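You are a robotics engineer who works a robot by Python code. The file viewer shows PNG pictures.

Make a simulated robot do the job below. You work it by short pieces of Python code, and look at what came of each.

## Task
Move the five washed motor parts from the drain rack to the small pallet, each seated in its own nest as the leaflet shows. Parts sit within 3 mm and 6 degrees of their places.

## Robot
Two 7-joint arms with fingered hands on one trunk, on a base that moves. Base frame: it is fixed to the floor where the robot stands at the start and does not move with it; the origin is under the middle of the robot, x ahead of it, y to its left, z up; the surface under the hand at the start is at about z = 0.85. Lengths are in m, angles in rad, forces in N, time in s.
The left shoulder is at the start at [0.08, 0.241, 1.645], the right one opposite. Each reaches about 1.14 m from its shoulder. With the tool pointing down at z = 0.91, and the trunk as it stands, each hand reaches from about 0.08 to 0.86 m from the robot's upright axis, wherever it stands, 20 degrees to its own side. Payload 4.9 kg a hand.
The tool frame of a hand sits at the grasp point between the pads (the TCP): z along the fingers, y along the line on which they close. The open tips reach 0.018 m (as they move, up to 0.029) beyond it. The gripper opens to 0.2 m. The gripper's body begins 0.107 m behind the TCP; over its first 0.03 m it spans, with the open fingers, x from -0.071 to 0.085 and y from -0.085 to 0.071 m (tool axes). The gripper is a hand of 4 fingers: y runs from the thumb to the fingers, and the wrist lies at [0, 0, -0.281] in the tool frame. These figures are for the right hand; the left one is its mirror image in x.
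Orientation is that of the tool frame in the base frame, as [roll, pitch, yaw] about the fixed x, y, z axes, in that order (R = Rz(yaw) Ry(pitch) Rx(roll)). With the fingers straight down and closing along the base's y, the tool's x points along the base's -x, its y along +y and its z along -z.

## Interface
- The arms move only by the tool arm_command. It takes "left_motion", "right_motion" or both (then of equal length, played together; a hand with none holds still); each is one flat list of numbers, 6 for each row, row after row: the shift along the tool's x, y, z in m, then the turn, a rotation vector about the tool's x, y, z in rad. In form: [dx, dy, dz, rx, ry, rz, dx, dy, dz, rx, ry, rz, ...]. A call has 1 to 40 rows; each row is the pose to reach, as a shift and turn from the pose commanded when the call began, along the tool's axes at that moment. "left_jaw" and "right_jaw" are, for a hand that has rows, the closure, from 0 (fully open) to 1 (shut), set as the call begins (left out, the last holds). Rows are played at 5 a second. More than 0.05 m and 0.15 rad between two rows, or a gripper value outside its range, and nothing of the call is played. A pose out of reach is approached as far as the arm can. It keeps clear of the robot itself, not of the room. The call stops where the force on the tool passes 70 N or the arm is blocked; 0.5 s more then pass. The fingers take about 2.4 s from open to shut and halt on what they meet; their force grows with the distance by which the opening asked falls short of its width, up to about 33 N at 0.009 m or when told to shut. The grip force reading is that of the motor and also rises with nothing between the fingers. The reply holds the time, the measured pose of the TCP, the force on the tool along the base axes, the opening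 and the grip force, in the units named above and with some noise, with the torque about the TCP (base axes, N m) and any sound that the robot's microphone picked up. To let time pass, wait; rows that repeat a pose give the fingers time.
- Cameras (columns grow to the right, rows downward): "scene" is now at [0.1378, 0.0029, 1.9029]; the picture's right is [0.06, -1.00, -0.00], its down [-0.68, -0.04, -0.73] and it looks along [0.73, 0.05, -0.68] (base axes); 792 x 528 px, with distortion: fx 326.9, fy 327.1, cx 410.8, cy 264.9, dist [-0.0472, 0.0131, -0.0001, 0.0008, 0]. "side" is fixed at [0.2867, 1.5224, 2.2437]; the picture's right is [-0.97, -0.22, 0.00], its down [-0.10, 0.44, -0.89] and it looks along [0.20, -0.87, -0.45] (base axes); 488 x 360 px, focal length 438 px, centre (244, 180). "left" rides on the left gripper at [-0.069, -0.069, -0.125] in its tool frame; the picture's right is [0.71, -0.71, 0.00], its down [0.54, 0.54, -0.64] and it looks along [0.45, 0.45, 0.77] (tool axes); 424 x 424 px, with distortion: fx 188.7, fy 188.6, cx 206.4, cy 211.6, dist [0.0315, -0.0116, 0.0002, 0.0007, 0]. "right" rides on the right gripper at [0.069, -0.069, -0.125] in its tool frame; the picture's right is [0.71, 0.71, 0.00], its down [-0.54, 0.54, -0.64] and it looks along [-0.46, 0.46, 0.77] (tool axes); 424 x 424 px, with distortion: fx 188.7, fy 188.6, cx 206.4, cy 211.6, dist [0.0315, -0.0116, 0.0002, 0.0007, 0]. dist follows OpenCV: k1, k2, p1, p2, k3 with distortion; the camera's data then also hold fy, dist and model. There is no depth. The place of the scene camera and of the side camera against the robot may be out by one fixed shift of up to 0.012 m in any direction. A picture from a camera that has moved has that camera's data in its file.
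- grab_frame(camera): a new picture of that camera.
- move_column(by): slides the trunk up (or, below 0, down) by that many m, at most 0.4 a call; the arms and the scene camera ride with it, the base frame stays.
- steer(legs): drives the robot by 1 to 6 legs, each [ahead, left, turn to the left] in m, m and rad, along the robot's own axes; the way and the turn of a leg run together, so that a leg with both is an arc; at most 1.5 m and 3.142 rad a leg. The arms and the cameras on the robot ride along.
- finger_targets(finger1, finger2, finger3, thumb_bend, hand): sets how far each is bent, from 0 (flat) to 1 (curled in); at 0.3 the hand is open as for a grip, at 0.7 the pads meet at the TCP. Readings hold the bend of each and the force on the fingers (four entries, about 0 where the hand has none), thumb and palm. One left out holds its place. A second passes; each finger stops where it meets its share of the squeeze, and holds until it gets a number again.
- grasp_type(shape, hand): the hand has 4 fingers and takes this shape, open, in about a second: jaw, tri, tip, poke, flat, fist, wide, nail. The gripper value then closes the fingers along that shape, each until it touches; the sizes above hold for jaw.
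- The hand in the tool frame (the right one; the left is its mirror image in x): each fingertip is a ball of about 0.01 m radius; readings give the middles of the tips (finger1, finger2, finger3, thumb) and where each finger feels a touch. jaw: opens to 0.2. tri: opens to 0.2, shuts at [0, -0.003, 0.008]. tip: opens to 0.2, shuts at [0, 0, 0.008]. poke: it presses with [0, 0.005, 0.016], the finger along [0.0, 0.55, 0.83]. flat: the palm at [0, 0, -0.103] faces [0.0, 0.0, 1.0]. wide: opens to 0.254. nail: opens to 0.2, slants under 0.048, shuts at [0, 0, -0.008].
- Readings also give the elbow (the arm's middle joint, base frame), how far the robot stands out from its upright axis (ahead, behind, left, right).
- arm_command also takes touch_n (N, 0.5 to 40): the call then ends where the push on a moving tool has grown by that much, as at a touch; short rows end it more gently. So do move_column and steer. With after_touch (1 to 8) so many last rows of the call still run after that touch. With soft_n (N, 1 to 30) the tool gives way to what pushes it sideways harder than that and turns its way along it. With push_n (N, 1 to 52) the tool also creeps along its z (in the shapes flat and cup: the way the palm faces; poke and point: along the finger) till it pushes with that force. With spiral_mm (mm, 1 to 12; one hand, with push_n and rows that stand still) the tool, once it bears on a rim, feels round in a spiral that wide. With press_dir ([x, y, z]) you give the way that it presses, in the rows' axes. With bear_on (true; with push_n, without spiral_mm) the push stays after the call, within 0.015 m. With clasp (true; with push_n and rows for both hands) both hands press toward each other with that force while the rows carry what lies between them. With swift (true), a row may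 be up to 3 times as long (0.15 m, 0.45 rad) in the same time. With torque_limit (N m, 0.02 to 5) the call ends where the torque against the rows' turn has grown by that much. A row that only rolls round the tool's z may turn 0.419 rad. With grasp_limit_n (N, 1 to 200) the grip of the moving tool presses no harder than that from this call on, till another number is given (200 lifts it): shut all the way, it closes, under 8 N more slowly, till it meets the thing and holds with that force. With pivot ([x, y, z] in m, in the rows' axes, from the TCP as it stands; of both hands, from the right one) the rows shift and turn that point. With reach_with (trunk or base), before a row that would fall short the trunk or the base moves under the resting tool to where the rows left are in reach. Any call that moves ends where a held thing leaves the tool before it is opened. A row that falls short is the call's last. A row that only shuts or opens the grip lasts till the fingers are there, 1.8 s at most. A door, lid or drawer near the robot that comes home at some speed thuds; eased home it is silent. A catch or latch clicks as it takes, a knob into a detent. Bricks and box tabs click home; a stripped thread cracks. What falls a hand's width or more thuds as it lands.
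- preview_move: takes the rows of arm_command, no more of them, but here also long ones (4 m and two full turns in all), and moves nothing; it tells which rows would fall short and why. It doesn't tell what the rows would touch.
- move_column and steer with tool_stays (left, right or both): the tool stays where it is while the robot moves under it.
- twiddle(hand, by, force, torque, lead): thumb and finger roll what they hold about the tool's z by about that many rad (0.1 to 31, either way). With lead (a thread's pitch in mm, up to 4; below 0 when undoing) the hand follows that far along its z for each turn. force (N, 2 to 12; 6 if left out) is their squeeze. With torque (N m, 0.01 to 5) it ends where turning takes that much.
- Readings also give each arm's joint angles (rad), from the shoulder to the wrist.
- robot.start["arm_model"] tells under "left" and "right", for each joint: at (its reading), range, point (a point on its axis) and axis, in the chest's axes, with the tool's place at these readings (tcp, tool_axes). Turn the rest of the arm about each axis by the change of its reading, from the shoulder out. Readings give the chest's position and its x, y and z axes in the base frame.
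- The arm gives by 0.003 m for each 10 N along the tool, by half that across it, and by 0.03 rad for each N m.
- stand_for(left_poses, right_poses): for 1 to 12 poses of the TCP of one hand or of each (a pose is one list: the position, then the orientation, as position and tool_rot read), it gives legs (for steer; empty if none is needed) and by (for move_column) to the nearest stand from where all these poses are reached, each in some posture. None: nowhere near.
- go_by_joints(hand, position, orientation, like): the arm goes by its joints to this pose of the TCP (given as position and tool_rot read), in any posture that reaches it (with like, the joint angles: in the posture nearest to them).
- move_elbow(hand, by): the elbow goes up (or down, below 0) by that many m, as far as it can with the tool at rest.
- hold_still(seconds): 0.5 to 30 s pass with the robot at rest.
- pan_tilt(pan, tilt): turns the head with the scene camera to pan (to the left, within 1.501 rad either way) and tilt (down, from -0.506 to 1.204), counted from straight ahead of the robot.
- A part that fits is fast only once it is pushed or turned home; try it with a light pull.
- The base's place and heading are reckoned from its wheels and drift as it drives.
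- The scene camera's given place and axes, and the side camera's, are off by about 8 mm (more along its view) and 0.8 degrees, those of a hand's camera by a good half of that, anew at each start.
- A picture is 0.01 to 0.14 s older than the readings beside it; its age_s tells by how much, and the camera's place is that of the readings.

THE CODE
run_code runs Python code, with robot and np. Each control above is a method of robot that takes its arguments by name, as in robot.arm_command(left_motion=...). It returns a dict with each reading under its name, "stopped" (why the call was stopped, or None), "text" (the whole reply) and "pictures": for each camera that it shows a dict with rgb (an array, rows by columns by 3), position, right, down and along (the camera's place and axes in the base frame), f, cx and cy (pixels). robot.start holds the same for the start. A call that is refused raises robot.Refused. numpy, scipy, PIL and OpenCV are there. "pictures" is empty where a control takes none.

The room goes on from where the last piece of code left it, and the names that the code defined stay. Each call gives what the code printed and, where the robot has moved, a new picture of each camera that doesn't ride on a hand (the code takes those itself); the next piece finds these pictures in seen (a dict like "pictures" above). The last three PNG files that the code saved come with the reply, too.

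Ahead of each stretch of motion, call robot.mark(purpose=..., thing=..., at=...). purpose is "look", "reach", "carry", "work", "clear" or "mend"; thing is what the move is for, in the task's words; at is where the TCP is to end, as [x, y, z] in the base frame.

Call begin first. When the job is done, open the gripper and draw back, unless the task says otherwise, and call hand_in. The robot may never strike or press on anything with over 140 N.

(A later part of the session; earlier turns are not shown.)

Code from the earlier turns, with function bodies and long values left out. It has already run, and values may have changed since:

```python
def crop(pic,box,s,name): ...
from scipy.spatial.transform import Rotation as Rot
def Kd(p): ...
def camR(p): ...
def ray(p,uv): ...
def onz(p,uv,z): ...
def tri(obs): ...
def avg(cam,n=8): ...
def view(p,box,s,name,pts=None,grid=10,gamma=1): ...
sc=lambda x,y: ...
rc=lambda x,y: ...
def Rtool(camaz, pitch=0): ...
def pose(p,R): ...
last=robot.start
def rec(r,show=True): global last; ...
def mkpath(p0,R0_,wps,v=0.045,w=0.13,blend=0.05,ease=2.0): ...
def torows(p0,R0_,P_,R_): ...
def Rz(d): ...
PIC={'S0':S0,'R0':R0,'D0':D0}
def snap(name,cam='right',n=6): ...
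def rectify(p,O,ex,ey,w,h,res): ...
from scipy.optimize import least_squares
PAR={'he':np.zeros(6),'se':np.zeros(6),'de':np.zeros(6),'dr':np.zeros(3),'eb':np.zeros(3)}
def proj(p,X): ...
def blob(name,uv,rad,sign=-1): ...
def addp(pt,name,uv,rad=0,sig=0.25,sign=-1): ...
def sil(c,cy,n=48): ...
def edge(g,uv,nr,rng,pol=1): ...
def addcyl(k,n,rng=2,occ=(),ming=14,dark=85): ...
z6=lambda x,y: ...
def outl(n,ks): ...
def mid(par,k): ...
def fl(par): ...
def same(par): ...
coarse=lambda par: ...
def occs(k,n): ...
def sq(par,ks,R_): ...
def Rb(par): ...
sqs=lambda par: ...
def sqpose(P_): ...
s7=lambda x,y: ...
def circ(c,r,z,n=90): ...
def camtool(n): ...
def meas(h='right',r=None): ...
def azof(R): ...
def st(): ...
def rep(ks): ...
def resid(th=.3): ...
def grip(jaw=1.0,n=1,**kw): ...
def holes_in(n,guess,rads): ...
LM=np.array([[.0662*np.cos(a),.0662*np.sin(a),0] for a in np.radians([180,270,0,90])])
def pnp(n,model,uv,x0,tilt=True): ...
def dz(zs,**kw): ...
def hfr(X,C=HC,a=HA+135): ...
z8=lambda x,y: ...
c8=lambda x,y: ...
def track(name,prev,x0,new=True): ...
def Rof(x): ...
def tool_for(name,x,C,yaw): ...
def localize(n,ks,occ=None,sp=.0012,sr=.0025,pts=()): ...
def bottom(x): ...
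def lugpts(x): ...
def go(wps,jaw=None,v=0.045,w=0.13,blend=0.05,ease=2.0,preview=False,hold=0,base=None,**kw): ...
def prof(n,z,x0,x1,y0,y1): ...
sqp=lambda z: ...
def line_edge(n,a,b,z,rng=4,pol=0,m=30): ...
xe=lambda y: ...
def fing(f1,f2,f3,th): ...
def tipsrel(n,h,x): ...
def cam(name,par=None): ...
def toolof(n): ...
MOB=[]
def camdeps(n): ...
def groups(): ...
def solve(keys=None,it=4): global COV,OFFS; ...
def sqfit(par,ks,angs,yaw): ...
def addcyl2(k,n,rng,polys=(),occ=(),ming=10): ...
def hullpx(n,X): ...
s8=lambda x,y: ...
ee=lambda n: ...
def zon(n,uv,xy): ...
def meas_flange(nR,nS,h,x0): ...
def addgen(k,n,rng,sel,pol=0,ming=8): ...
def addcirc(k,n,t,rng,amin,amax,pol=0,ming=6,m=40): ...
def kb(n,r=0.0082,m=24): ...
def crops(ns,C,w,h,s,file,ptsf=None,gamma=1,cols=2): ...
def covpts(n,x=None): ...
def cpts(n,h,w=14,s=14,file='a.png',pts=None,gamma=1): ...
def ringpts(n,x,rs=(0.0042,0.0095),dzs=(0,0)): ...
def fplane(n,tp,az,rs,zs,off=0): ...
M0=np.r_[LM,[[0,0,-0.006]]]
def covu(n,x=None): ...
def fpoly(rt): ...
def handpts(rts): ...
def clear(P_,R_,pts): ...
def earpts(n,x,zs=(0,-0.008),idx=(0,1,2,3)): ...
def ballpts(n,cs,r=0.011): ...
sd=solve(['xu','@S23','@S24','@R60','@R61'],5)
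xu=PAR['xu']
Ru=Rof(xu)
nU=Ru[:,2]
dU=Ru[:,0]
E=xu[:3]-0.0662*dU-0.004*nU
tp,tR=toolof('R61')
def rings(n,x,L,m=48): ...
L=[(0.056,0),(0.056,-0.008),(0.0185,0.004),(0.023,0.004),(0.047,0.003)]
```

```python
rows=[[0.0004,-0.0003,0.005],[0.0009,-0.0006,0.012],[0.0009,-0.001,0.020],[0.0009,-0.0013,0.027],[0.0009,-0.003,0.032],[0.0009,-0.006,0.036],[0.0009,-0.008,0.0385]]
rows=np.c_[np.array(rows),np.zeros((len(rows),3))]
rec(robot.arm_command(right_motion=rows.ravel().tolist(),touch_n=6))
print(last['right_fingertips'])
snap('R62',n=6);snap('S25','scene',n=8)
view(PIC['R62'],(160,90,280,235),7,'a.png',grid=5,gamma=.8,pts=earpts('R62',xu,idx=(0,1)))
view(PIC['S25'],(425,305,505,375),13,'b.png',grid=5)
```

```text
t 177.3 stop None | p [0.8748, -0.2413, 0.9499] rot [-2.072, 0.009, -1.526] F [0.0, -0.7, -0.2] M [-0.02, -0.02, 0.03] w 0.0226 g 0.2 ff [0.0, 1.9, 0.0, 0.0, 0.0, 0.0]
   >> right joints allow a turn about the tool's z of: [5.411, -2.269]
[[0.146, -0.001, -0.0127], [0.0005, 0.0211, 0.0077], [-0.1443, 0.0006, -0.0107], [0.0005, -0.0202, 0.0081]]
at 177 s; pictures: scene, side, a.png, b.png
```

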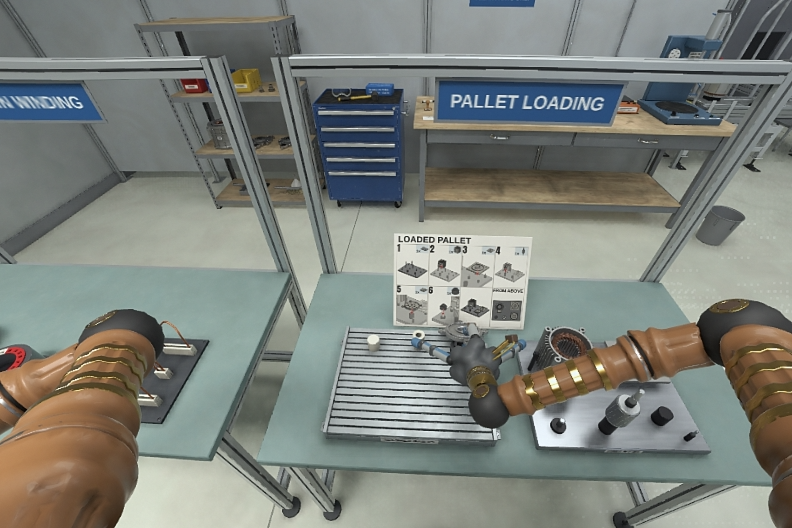

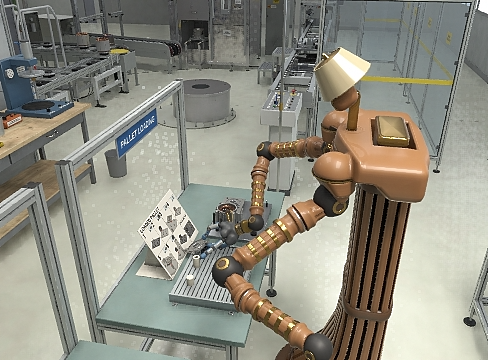

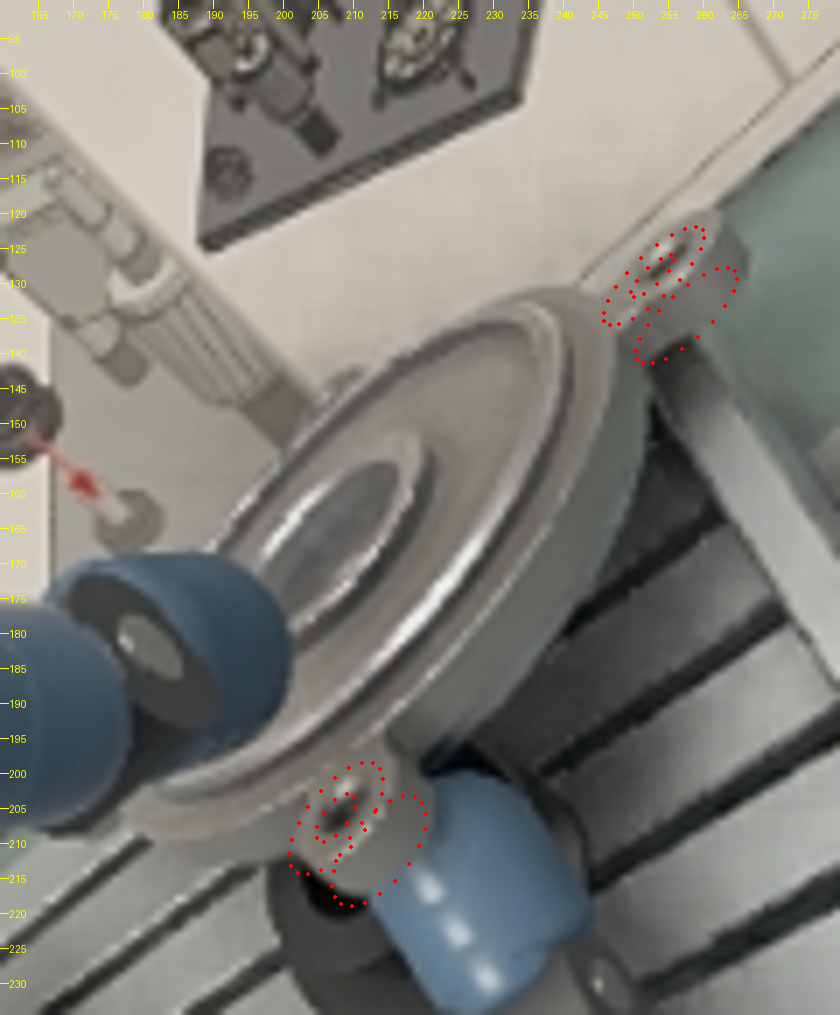

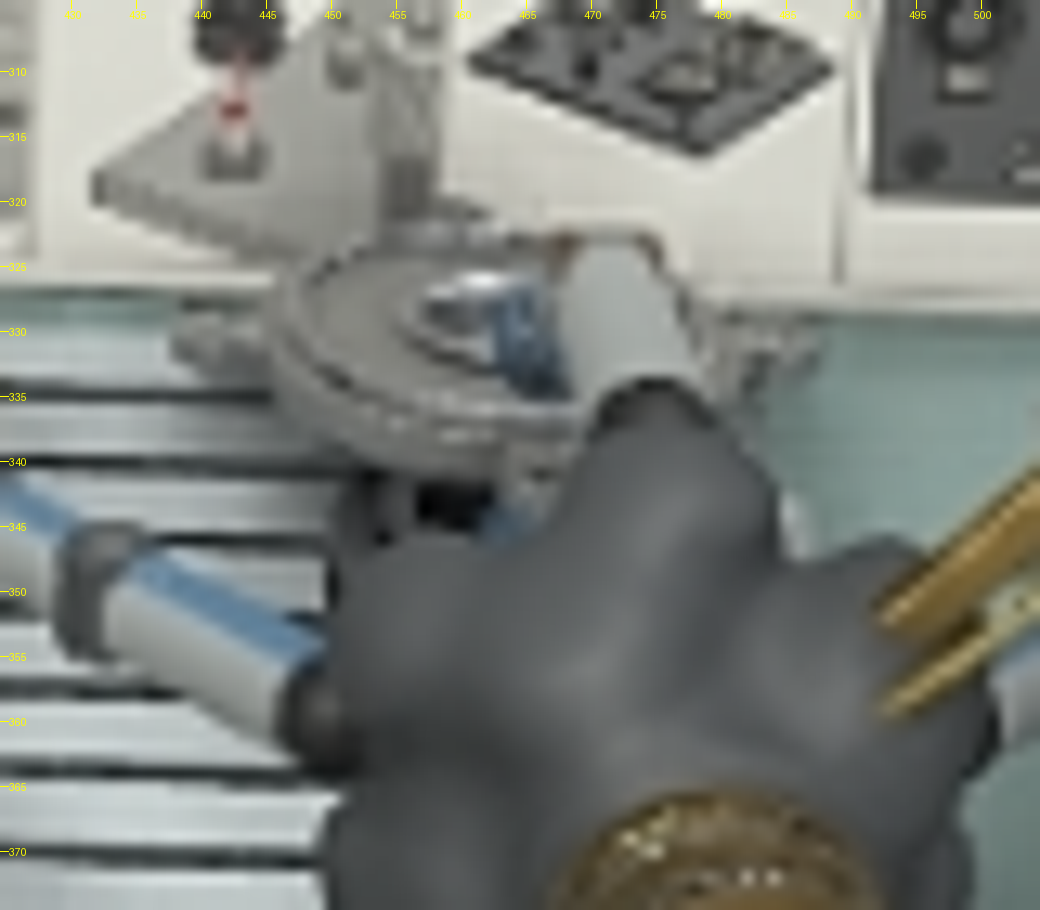

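```python
c=camtool('R62');v=ray(c,np.array([[208.9,204.6]]))[0]
for y in (0.002,0.003,0.004,0.005):
    print(y,c['position']+v*(y-c['position'][1])/v[1])
x62,e=pnp('R62',M0[[0,1,2]],np.array([[208.9,204.6],[255.3,126.3],[206.5,146.5]]),xu);tp,tR=toolof('R62')
print(e,tR.T@(x62[:3]+Rof(x62)@LM[0]-tp), tR.T@(xu[:3]+Rof(xu)@LM[0]-tp))
```

```text
0.002 [0.0029 0.002  0.0015]
0.003 [0.002  0.003  0.0033]
0.004 [0.001  0.004  0.0051]
0.005 [0.0001 0.005  0.0069]
0.4835454749985518 [0.0007 0.0044 0.0057] [-0.0028  0.0059  0.0077]
at 177 s; pictures: none, as the robot has not moved
```

```python
grip(1.0,n=3,grasp_limit_n=200)
print(last['right_fingertips'],last['right_bend'])
snap('R63',n=6)
view(PIC['R63'],(160,90,280,235),7,'a.png',grid=5,gamma=.8)
```

```text
t 179.6 stop None | p [0.8756, -0.2415, 0.9494] rot [-2.072, 0.01, -1.525] F [-0.4, 0.5, -0.3] M [0.08, 0.09, 0.05] w 0.0119 g 23.8 ff [0.0, 19.8, 0.7, 0.0, 19.2, 0.1]
   >> right joints allow a turn about the tool's z of: [5.411, -2.269]
[[0.1223, -0.0003, 0.0041], [-0.0001, 0.0138, 0.005], [-0.1304, -0.0002, 0.0001], [0.0, -0.0055, 0.0045]] [0.22, 0.7, 0.16, 0.69]
at 180 s; pictures: scene, side, a.png
```

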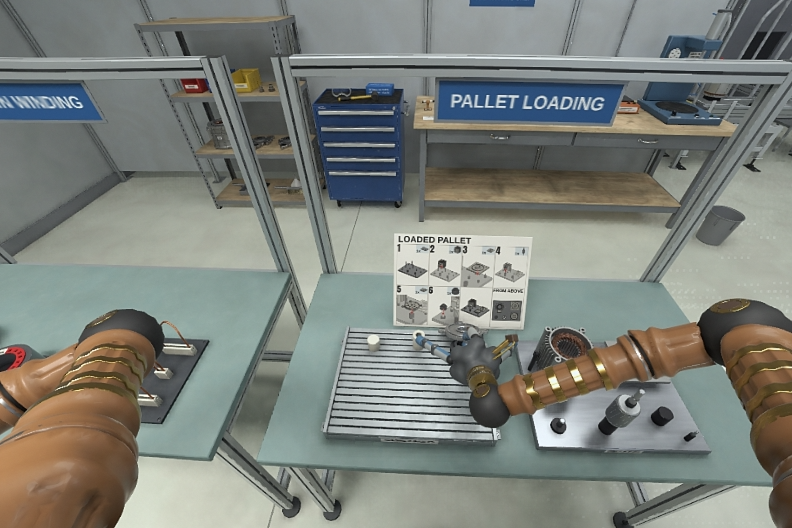

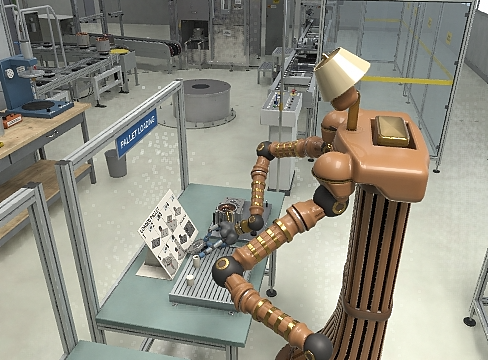

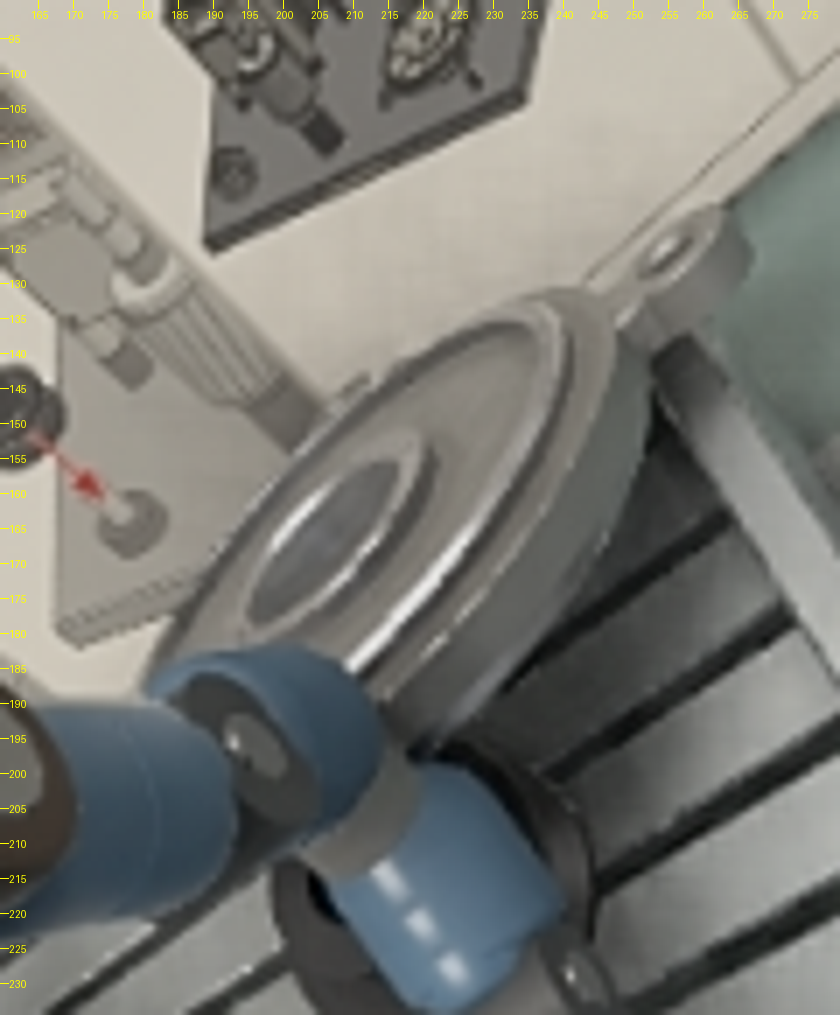

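```python
def Rpinch(beta,pitch,flip=False):
    b,t=np.radians(beta),np.radians(pitch)
    z=np.array([np.cos(b)*np.cos(t),np.sin(b)*np.cos(t),-np.sin(t)]);n=np.array([np.cos(b)*np.sin(t),np.sin(b)*np.sin(t),np.cos(t)])
    y=n if flip else -n
    return np.c_[np.cross(y,z),y,z]
def coverpts_tool(droop=0):
    a=np.linspace(0,2*np.pi,24,endpoint=False)
    P=np.r_[np.c_[0.051*np.sin(a),0*a,0.0662+0.051*np.cos(a),0*a+0.006],[[0.0662,0,0.0662,0.008],[-0.0662,0,0.0662,0.008],[0,0,0.1324,0.008]]]
    d=np.radians(droop);y=P[:,2]*np.sin(d);z=P[:,2]*np.cos(d)
    return np.c_[P[:,0],y+0.004,z+0.005,P[:,3]]
p0,R0=meas();F0=p0+R0@[0,0.004,0.146];print(p0,F0,np.degrees(np.arcsin(-R0[2,2])))
wps=[]
for s,dF in [(0.15,(0.002,0.014)),(0.4,(-0.012,0.032)),(0.7,(-0.05,0.05)),(1,(-0.11,0.06))]:
    R=Rpinch(2.7,28.7+(90-28.7)*s);F=F0+[dF[0],0,dF[1]];wps.append((F-R@[0,0.004,0.146],R))
P_,R_=mkpath(p0,R0,wps,v=0.022,w=0.1,blend=0.03,ease=3);print(len(P_),np.round(P_,3))
print(clear(P_,R_,handpts([0.14,0.014,0.14,0.006])))
for dr in (0,8):
    print([list(clear(P_[i:i+1],R_[i:i+1],coverpts_tool(dr)).items())[0] for i in range(len(P_))])
go(wps,v=0.022,w=0.1,blend=0.03,ease=3,preview=True)
```

```text
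[ 0.8739 -0.2425  0.9509] [ 0.9999 -0.2358  0.8773] 28.70683900646021
14 [[ 0.875 -0.242  0.954]
 [ 0.88  -0.242  0.964]
 [ 0.887 -0.241  0.98 ]
 [ 0.893 -0.241  0.997]
 [ 0.899 -0.24   1.013]
 [ 0.903 -0.24   1.028]
 [ 0.905 -0.239  1.041]
 [ 0.906 -0.239  1.052]
 [ 0.906 -0.238  1.062]
 [ 0.904 -0.237  1.07 ]
 [ 0.9   -0.237  1.076]
 [ 0.897 -0.236  1.08 ]
 [ 0.895 -0.236  1.082]
 [ 0.894 -0.236  1.083]]
{'PH': (0.0027, 0, 17), 'PB': (0.0107, 0, 20), 'sleeve': (0.0121, 0, 32), 'rack': (0.0268, 0, 25), 'T1': (0.0327, 0, 1), 'housing': (0.0387, 0, 0)}
[('leaflet', (0.0026, 0, 26)), ('leaflet', (0.0038, 0, 26)), ('leaflet', (0.0069, 0, 26)), ('leaflet', (0.0122, 0, 26)), ('leaflet', (0.0195, 0, 26)), ('leaflet', (0.0288, 0, 26)), ('rack', (0.0337, 0, 26)), ('rack', (0.0328, 0, 26)), ('rack', (0.0347, 0, 26)), ('PB', (0.0343, 0, 26)), ('PH', (0.0226, 0, 26)), ('PH', (0.0154, 0, 26)), ('PH', (0.015, 0, 26)), ('PH', (0.0156, 0, 26))]
[('rack', (-0.001, 0, 20)), ('rack', (0.005, 0, 20)), ('leaflet', (0.0105, 0, 26)), ('leaflet', (0.0175, 0, 26)), ('rack', (0.0214, 0, 26)), ('rack', (0.0185, 0, 26)), ('rack', (0.0177, 0, 26)), ('rack', (0.0228, 0, 26)), ('PB', (0.0267, 0, 26)), ('PH', (0.0187, 0, 26)), ('PH', (0.0101, 0, 26)), ('PH', (0.0122, 0, 26)), ('PH', (0.0155, 0, 26)), ('PH', (0.0168, 0, 26))]
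14 every row is in reach
right fingertips at the last pose, as now bent (base frame): [[0.901, -0.356, 1.08], [0.881, -0.235, 1.078], [0.888, -0.104, 1.083], [0.9, -0.234, 1.078]]
at 180 s; pictures: scene, side
```

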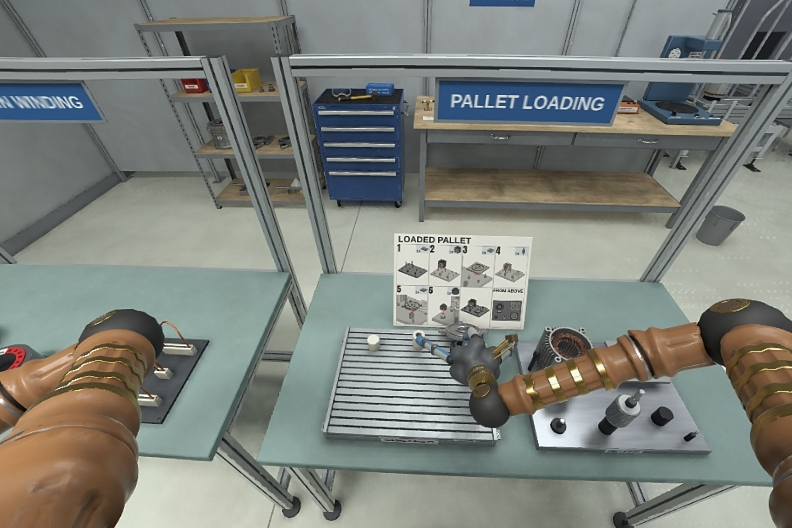

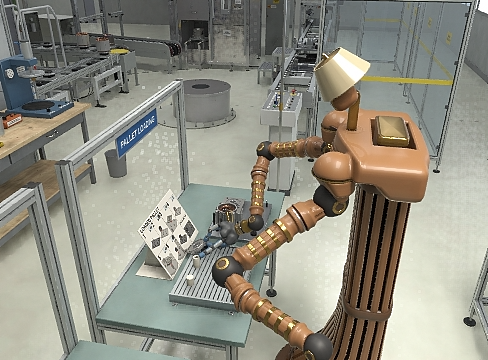

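```python
wps=[]
for s,dF in [(0.15,(0.002,0.014)),(0.4,(-0.012,0.034)),(0.7,(-0.055,0.058)),(0.92,(-0.125,0.068)),(1,(-0.185,0.060))]:
    R=Rpinch(2.7,28.7+(90-28.7)*s);F=F0+[dF[0],0,dF[1]];wps.append((F-R@[0,0.004,0.146],R))
go(wps,v=0.022,w=0.1,blend=0.03,ease=3,hold=1,base=(p0,R0))
print(last['right_fingertips'],last['right_bend'])
snap('R64',n=4);snap('S26','scene',n=6)
view(PIC['R64'],(120,80,300,260),5,'a.png',grid=10,gamma=.8)
view(PIC['S26'],(425,285,535,385),9,'b.png',grid=10)
```

```text
t 183.6 stop None | p [0.82, -0.2356, 1.0828] rot [-3.141, -0.004, -1.521] F [0.0, 0.1, -2.9] M [-0.03, 0.03, 0.0] w 0.0108 g 32.9 ff [0.0, 31.5, 0.1, 0.0, 34.4, 0.0]
   >> right joints allow a turn about the tool's z of: [5.061, -1.047]
[[0.1163, -0.0004, 0.0058], [-0.0011, 0.0143, 0.0053], [-0.1151, -0.0005, 0.0065], [-0.0004, -0.0022, 0.0036]] [0.26, 0.7, 0.26, 0.74]
at 184 s; pictures: scene, side, a.png, b.png
```

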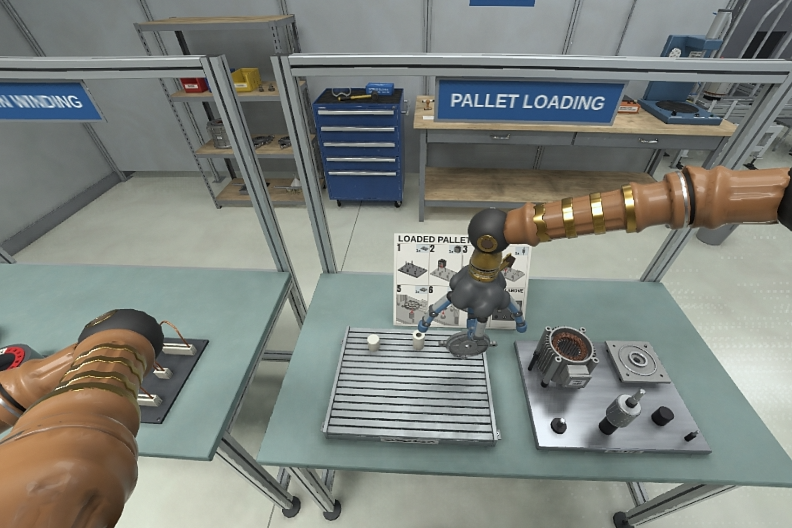

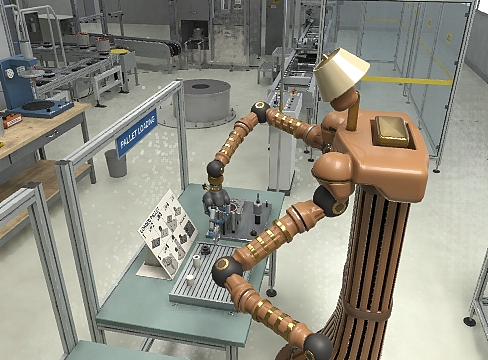

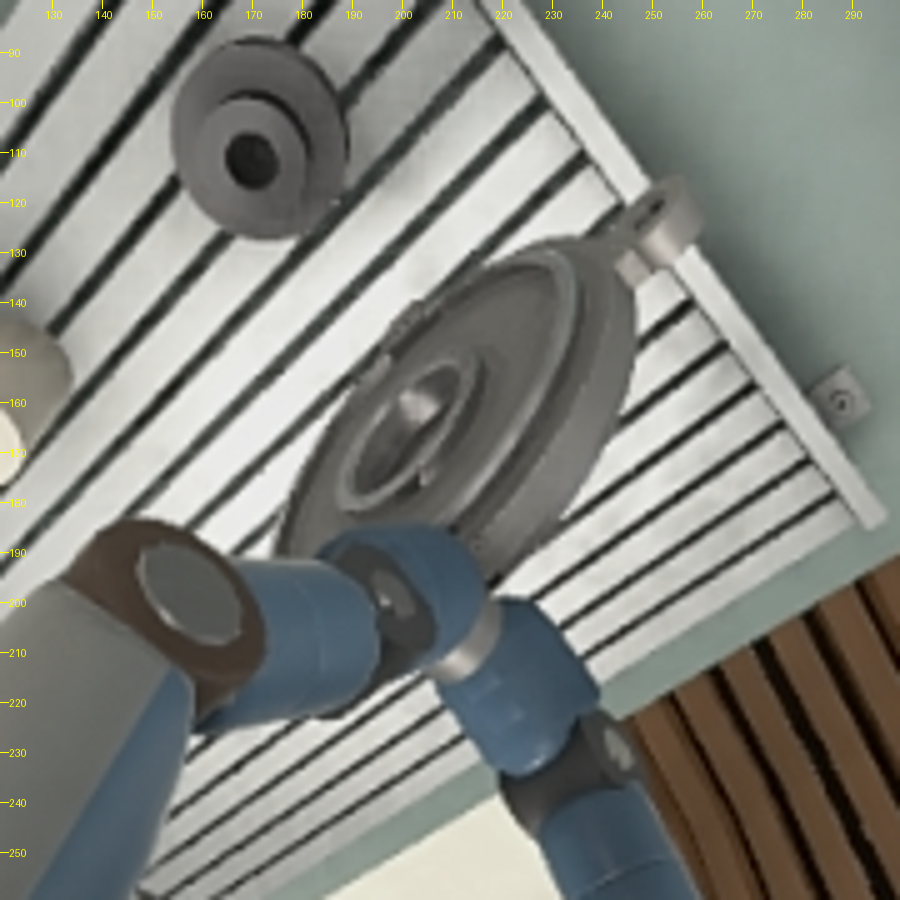

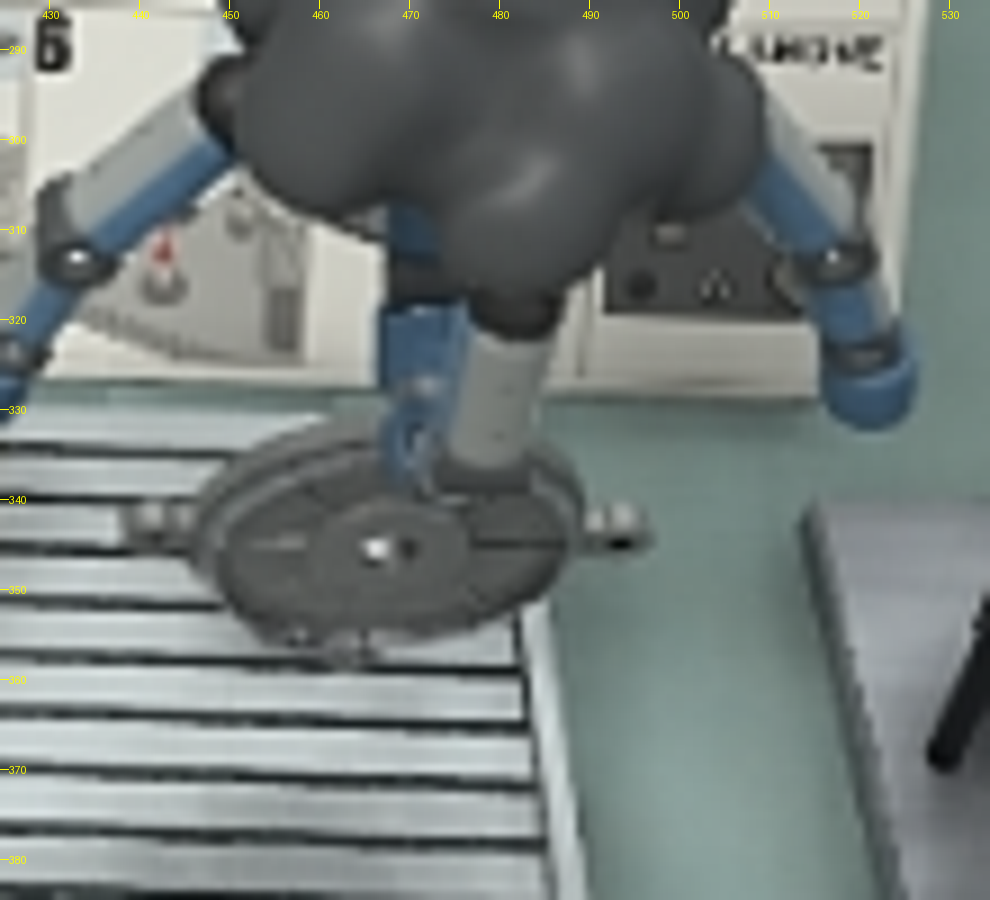

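```python
def plate_tool(q):
    # q: pinch point (3) and rotvec (3) in tool frame -> origin (pocket-side face centre) and axes (x along, z pocket normal)
    R=Rot.from_rotvec(q[3:]).as_matrix()@np.array([[0,-1.,0],[0,0,-1],[1,0,0]])
    return q[:3]+R@[0.0662,0,0.004],R
def circ_t(r,z,m=48,c=(0,0)):
    a=np.linspace(0,2*np.pi,m,endpoint=False);return np.c_[c[0]+r*np.cos(a),c[1]+r*np.sin(a),z+0*a]
MODEL=np.r_[circ_t(0.056,0),circ_t(0.056,-0.008),circ_t(0.018,0.004,24),circ_t(0.023,0.004,24),circ_t(0.047,0.003),circ_t(0.0087,0,16,(0,-0.0662)),circ_t(0.0087,-0.008,16,(0,-0.0662)),circ_t(0.0087,0,16,(0.0662,0))]
def fit_pinch(n,obs,q0,prior=(.001,.001,.0015)):
    c=camtool(n);ft=np.array(PIC[n]['r']['right_fingertips']);m=(ft[1]+ft[3])/2
    def res(q):
        o,R=plate_tool(q);return np.concatenate([(proj(c,(o+R@np.array(P))[None])[0]-uv)/s for P,uv,s in obs]+[(q[:3]-m)/np.array(prior),q[3:]/0.3])
    so=least_squares(res,q0,x_scale=1e-3);return so.x,np.round(so.fun,1)
def showpinch(n,q,box,s,f,extra=None,gamma=.8):
    o,R=plate_tool(q);pts=proj(camtool(n),MODEL@R.T+o)
    if extra is not None: pts=np.r_[pts,extra]
    view(PIC[n],box,s,f,grid=5,gamma=gamma,pts=pts)
q,e=fit_pinch('R64',[((0,-0.0662,0),(249.7,121.2),.4),((0,0,0.004),(201.2,167),1.)],np.array([0,0.006,0.0045,0,0,0]));print(q,np.degrees(q[3:]),e)
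showpinch('R64',q,(165,105,275,225),9,'a.png')
```

```text
[-0.0007  0.0061  0.0038  0.0397  0.0098 -0.0653] [ 2.2751  0.5607 -3.7408] [-0.2  0.2  0.6 -0.8  0.   0.  -0.4  0.1  0.  -0.2]
at 184 s; pictures: a.png
```

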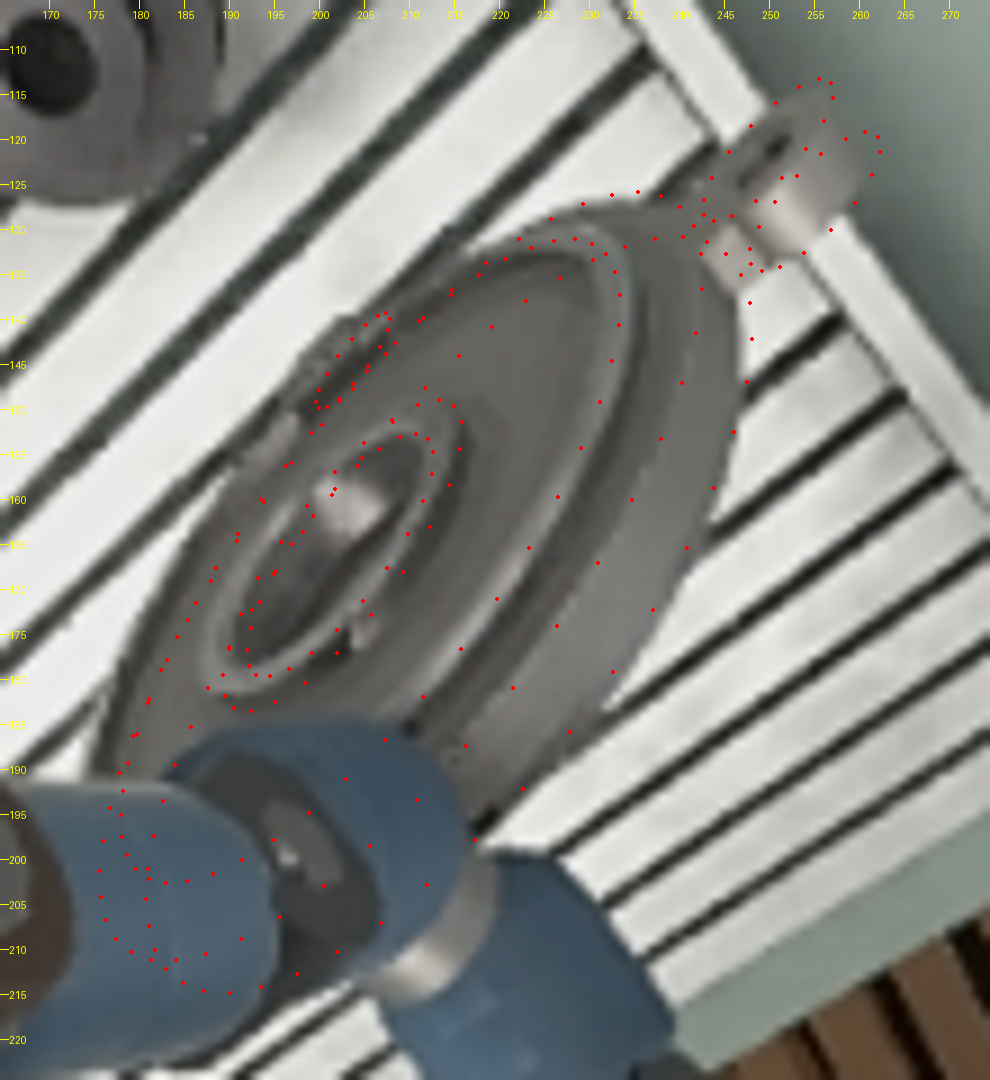

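```python
PAR['PG']=np.array([0.8765,0.0238,0.0167,0.889,0.932])
B=10;Rh=Rpinch(B,17,True);u=np.array([np.cos(np.radians(B)),np.sin(np.radians(B)),0])
pHov=np.r_[PAR['PG'][:2],0.985]-u*(0.0662*np.cos(np.radians(22))+0.005+0.002)
p0,R0=meas()
wps=[((0.79,-0.17,1.083),Rpinch(-55,90)),((0.765,-0.10,1.083),Rpinch(-113,90)),((0.765,-0.035,1.08),Rpinch(25,80,True)),((0.785,0.005,1.05),Rpinch(B,45,True)),(pHov,Rh)]
P_,R_=mkpath(p0,R0,wps,v=0.02,w=0.125,blend=0.03,ease=3);print(len(P_),pHov)
print(clear(P_,R_,handpts([0.12,0.014,0.12,0.004])))
for dr in (-2,-13): print(clear(P_,R_,coverpts_tool(dr)))
go(wps,v=0.02,w=0.125,blend=0.03,ease=3,preview=True)
```

```text
35 [0.8092 0.0119 0.985 ]
{'sleeve': (0.0408, 34, 32), 'rack': (0.046, 34, 67), 'peg': (0.0512, 34, 49), 'table': (0.079, 34, 67), 'housing': (0.0988, 0, 0), 'PB': (0.1154, 34, 32)}
{'peg': (0.0056, 27, 26), 'sleeve': (0.0442, 34, 25), 'rack': (0.0443, 24, 26), 'PH': (0.0449, 0, 26), 'PB': (0.0452, 0, 26), 'table': (0.0773, 24, 26)}
{'peg': (-0.008, 29, 26), 'rack': (0.0242, 34, 26), 'PH': (0.0271, 0, 26), 'PB': (0.0349, 0, 26), 'sleeve': (0.0398, 34, 25), 'table': (0.0572, 34, 26)}
35 every row is in reach
right fingertips at the last pose, as now bent (base frame): [[0.796, 0.129, 0.984], [0.819, 0.014, 0.998], [0.836, -0.099, 0.983], [0.813, 0.014, 0.982]]
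at 184 s; pictures: scene, side
```

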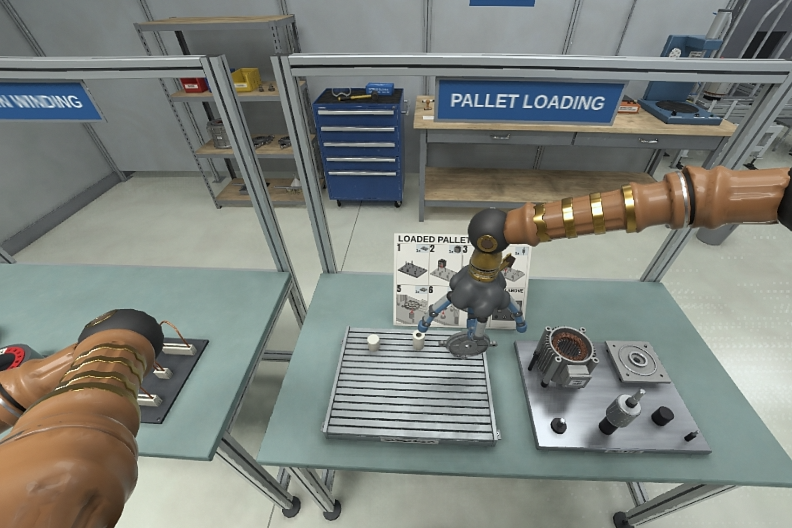

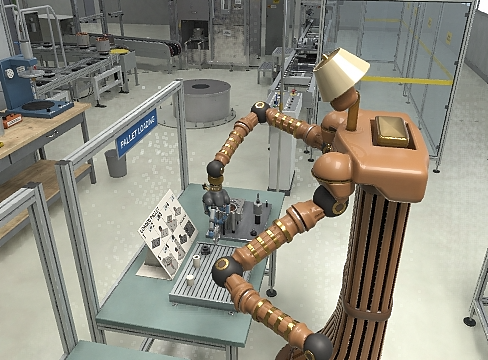

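```python
wps=[((0.79,-0.17,1.083),Rpinch(-55,90)),((0.77,-0.10,1.085),Rpinch(-113,90)),((0.77,-0.035,1.09),Rpinch(25,80,True)),((0.79,0.005,1.082),Rpinch(B,46,True)),((0.805,0.011,1.035),Rpinch(B,24,True)),(pHov,Rh)]
P_,R_=mkpath(p0,R0,wps,v=0.02,w=0.125,blend=0.03,ease=3);print(len(P_))
for dr in (-2,-13): print(clear(P_,R_,coverpts_tool(dr)))
if len(P_)<=39 and list(clear(P_,R_,coverpts_tool(-13)).values())[0][0]>0.003:
    go(wps,v=0.02,w=0.125,blend=0.03,ease=3,hold=1,base=(p0,R0))
    print(last['right_fingertips'],last['right_bend'],last['right_elbow'])
    snap('R65',n=4);snap('S27','scene',n=6)
    view(PIC['R65'],(100,60,320,280),4.5,'a.png',grid=10,gamma=.7)
    view(PIC['S27'],(330,300,430,390),10,'b.png',grid=10)
```

```text
36
{'peg': (0.0282, 26, 26), 'sleeve': (0.0442, 35, 25), 'PH': (0.045, 0, 26), 'PB': (0.0452, 0, 26), 'rack': (0.0473, 35, 26), 'table': (0.0803, 35, 26)}
{'peg': (0.0139, 33, 0), 'rack': (0.0242, 35, 26), 'PH': (0.0271, 0, 26), 'PB': (0.0349, 0, 26), 'sleeve': (0.0398, 35, 25), 'table': (0.0572, 35, 26)}
t 191.7 stop None | p [0.8088, 0.0149, 0.9856] rot [1.867, -0.005, 1.745] F [-0.1, 0.1, -2.3] M [0.01, 0.17, -0.01] w 0.0109 g 32.9 ff [0.0, 34.4, 0.2, 0.0, 41.1, 0.1]
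   >> right joints allow a turn about the tool's z of: [1.92, -5.585]
[[0.1163, -0.0004, 0.0058], [0.0001, 0.0148, 0.0065], [-0.1151, -0.0005, 0.0065], [0.0002, -0.0006, 0.0018]] [0.26, 0.69, 0.26, 0.74] [0.703, -0.3295, 1.3179]
at 192 s; pictures: scene, side, a.png, b.png
```

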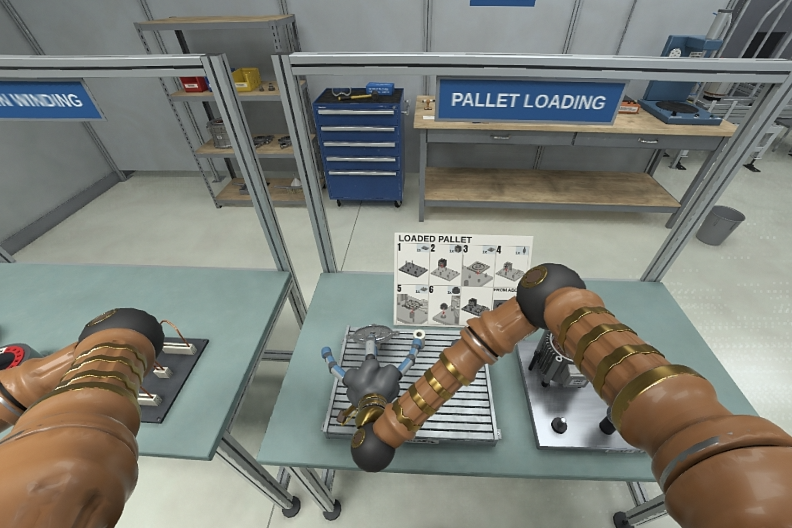

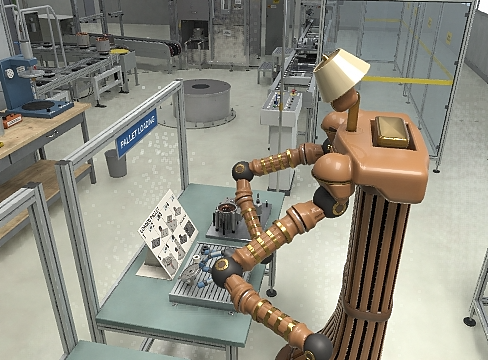

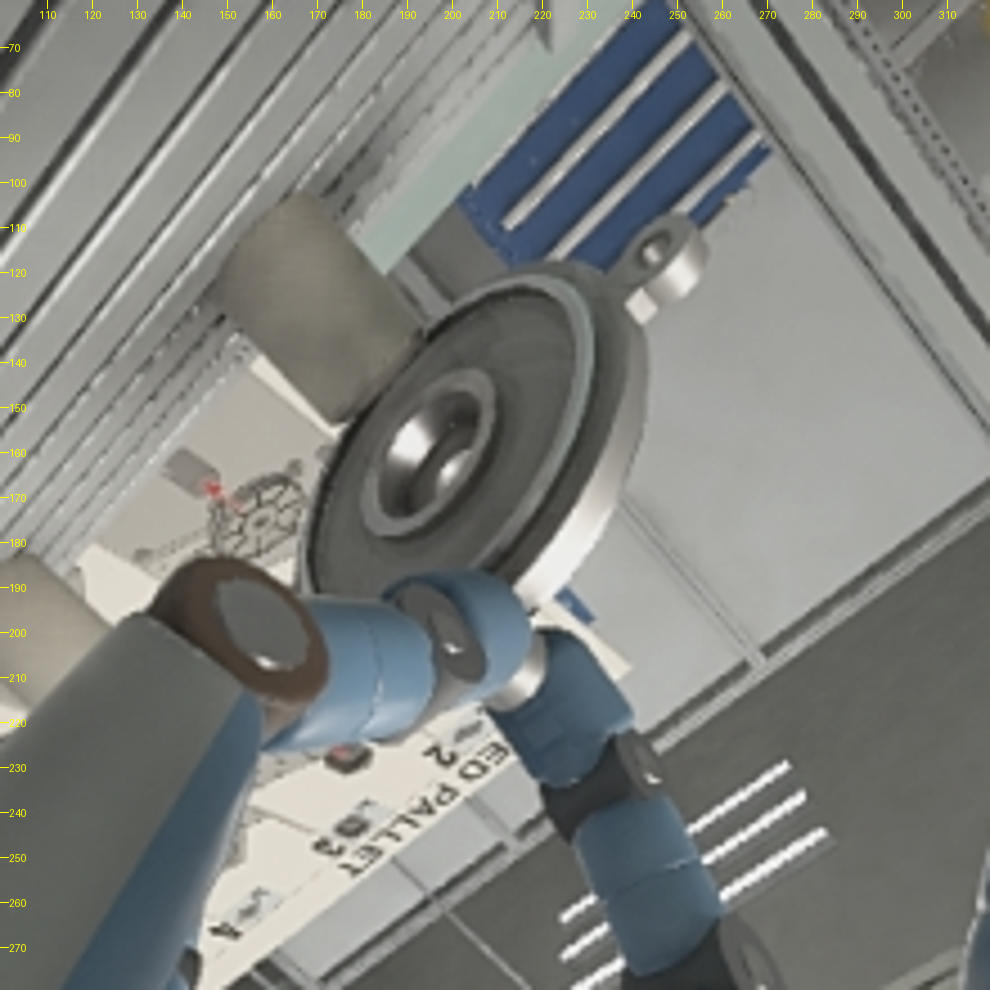

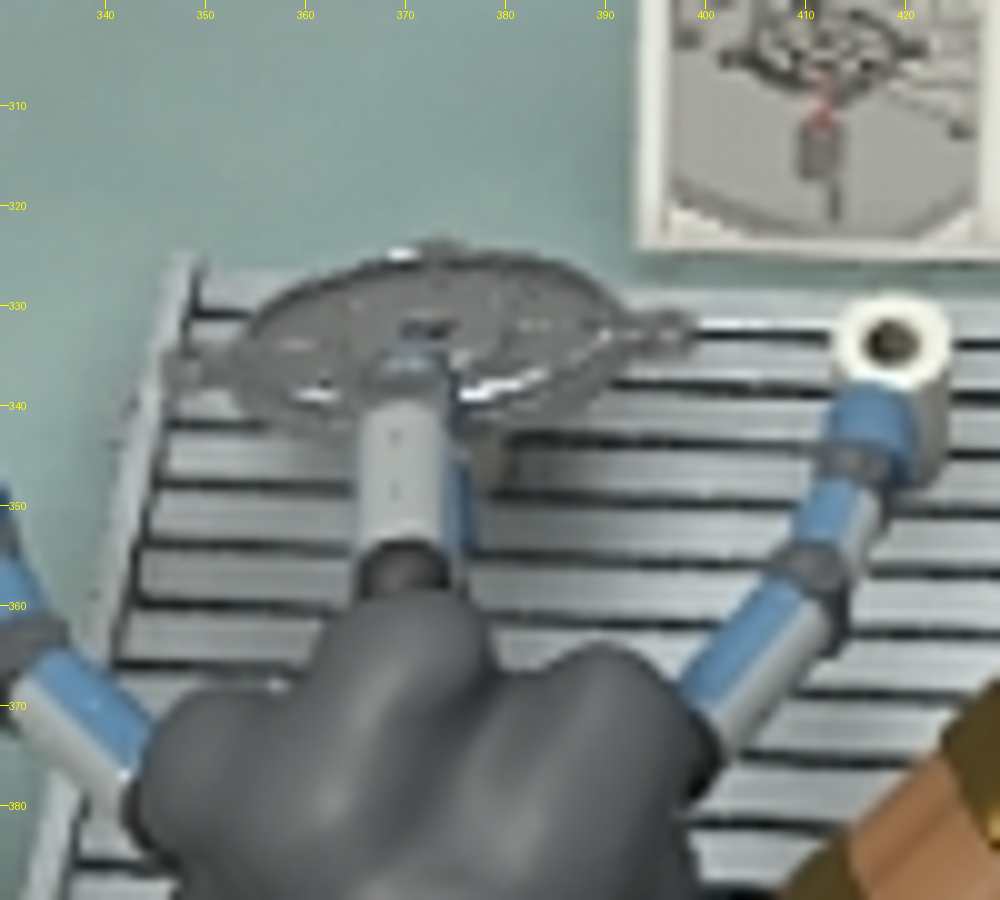

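```python
snap('R66',n=4);snap('S28','scene',n=6)
q,e=fit_pinch('R66',[((0,-0.0662,0),(244.8,115.3),.4),((0,0,0.004),(194.9,160.3),.6)],q);print(q,np.degrees(q[3:]),e)
showpinch('R66',q,(140,95,265,220),9,'a.png',extra=outl('R66',['PG']),gamma=.7)
view(PIC['R66'],(140,95,225,185),12,'b.png',grid=5,gamma=.7)
print(np.abs(PIC['R66']['rgb'].astype(float)-PIC['R65']['rgb'])[100:200,160:260].mean())
```

```text
[ 0.0001  0.007   0.0047  0.2221 -0.0085 -0.012 ] [12.7258 -0.4872 -0.6873] [ 0.2 -0.1 -0.3  0.4 -0.  -0.1  0.4  0.7 -0.  -0. ]
2.1665
at 192 s; pictures: a.png, b.png
```

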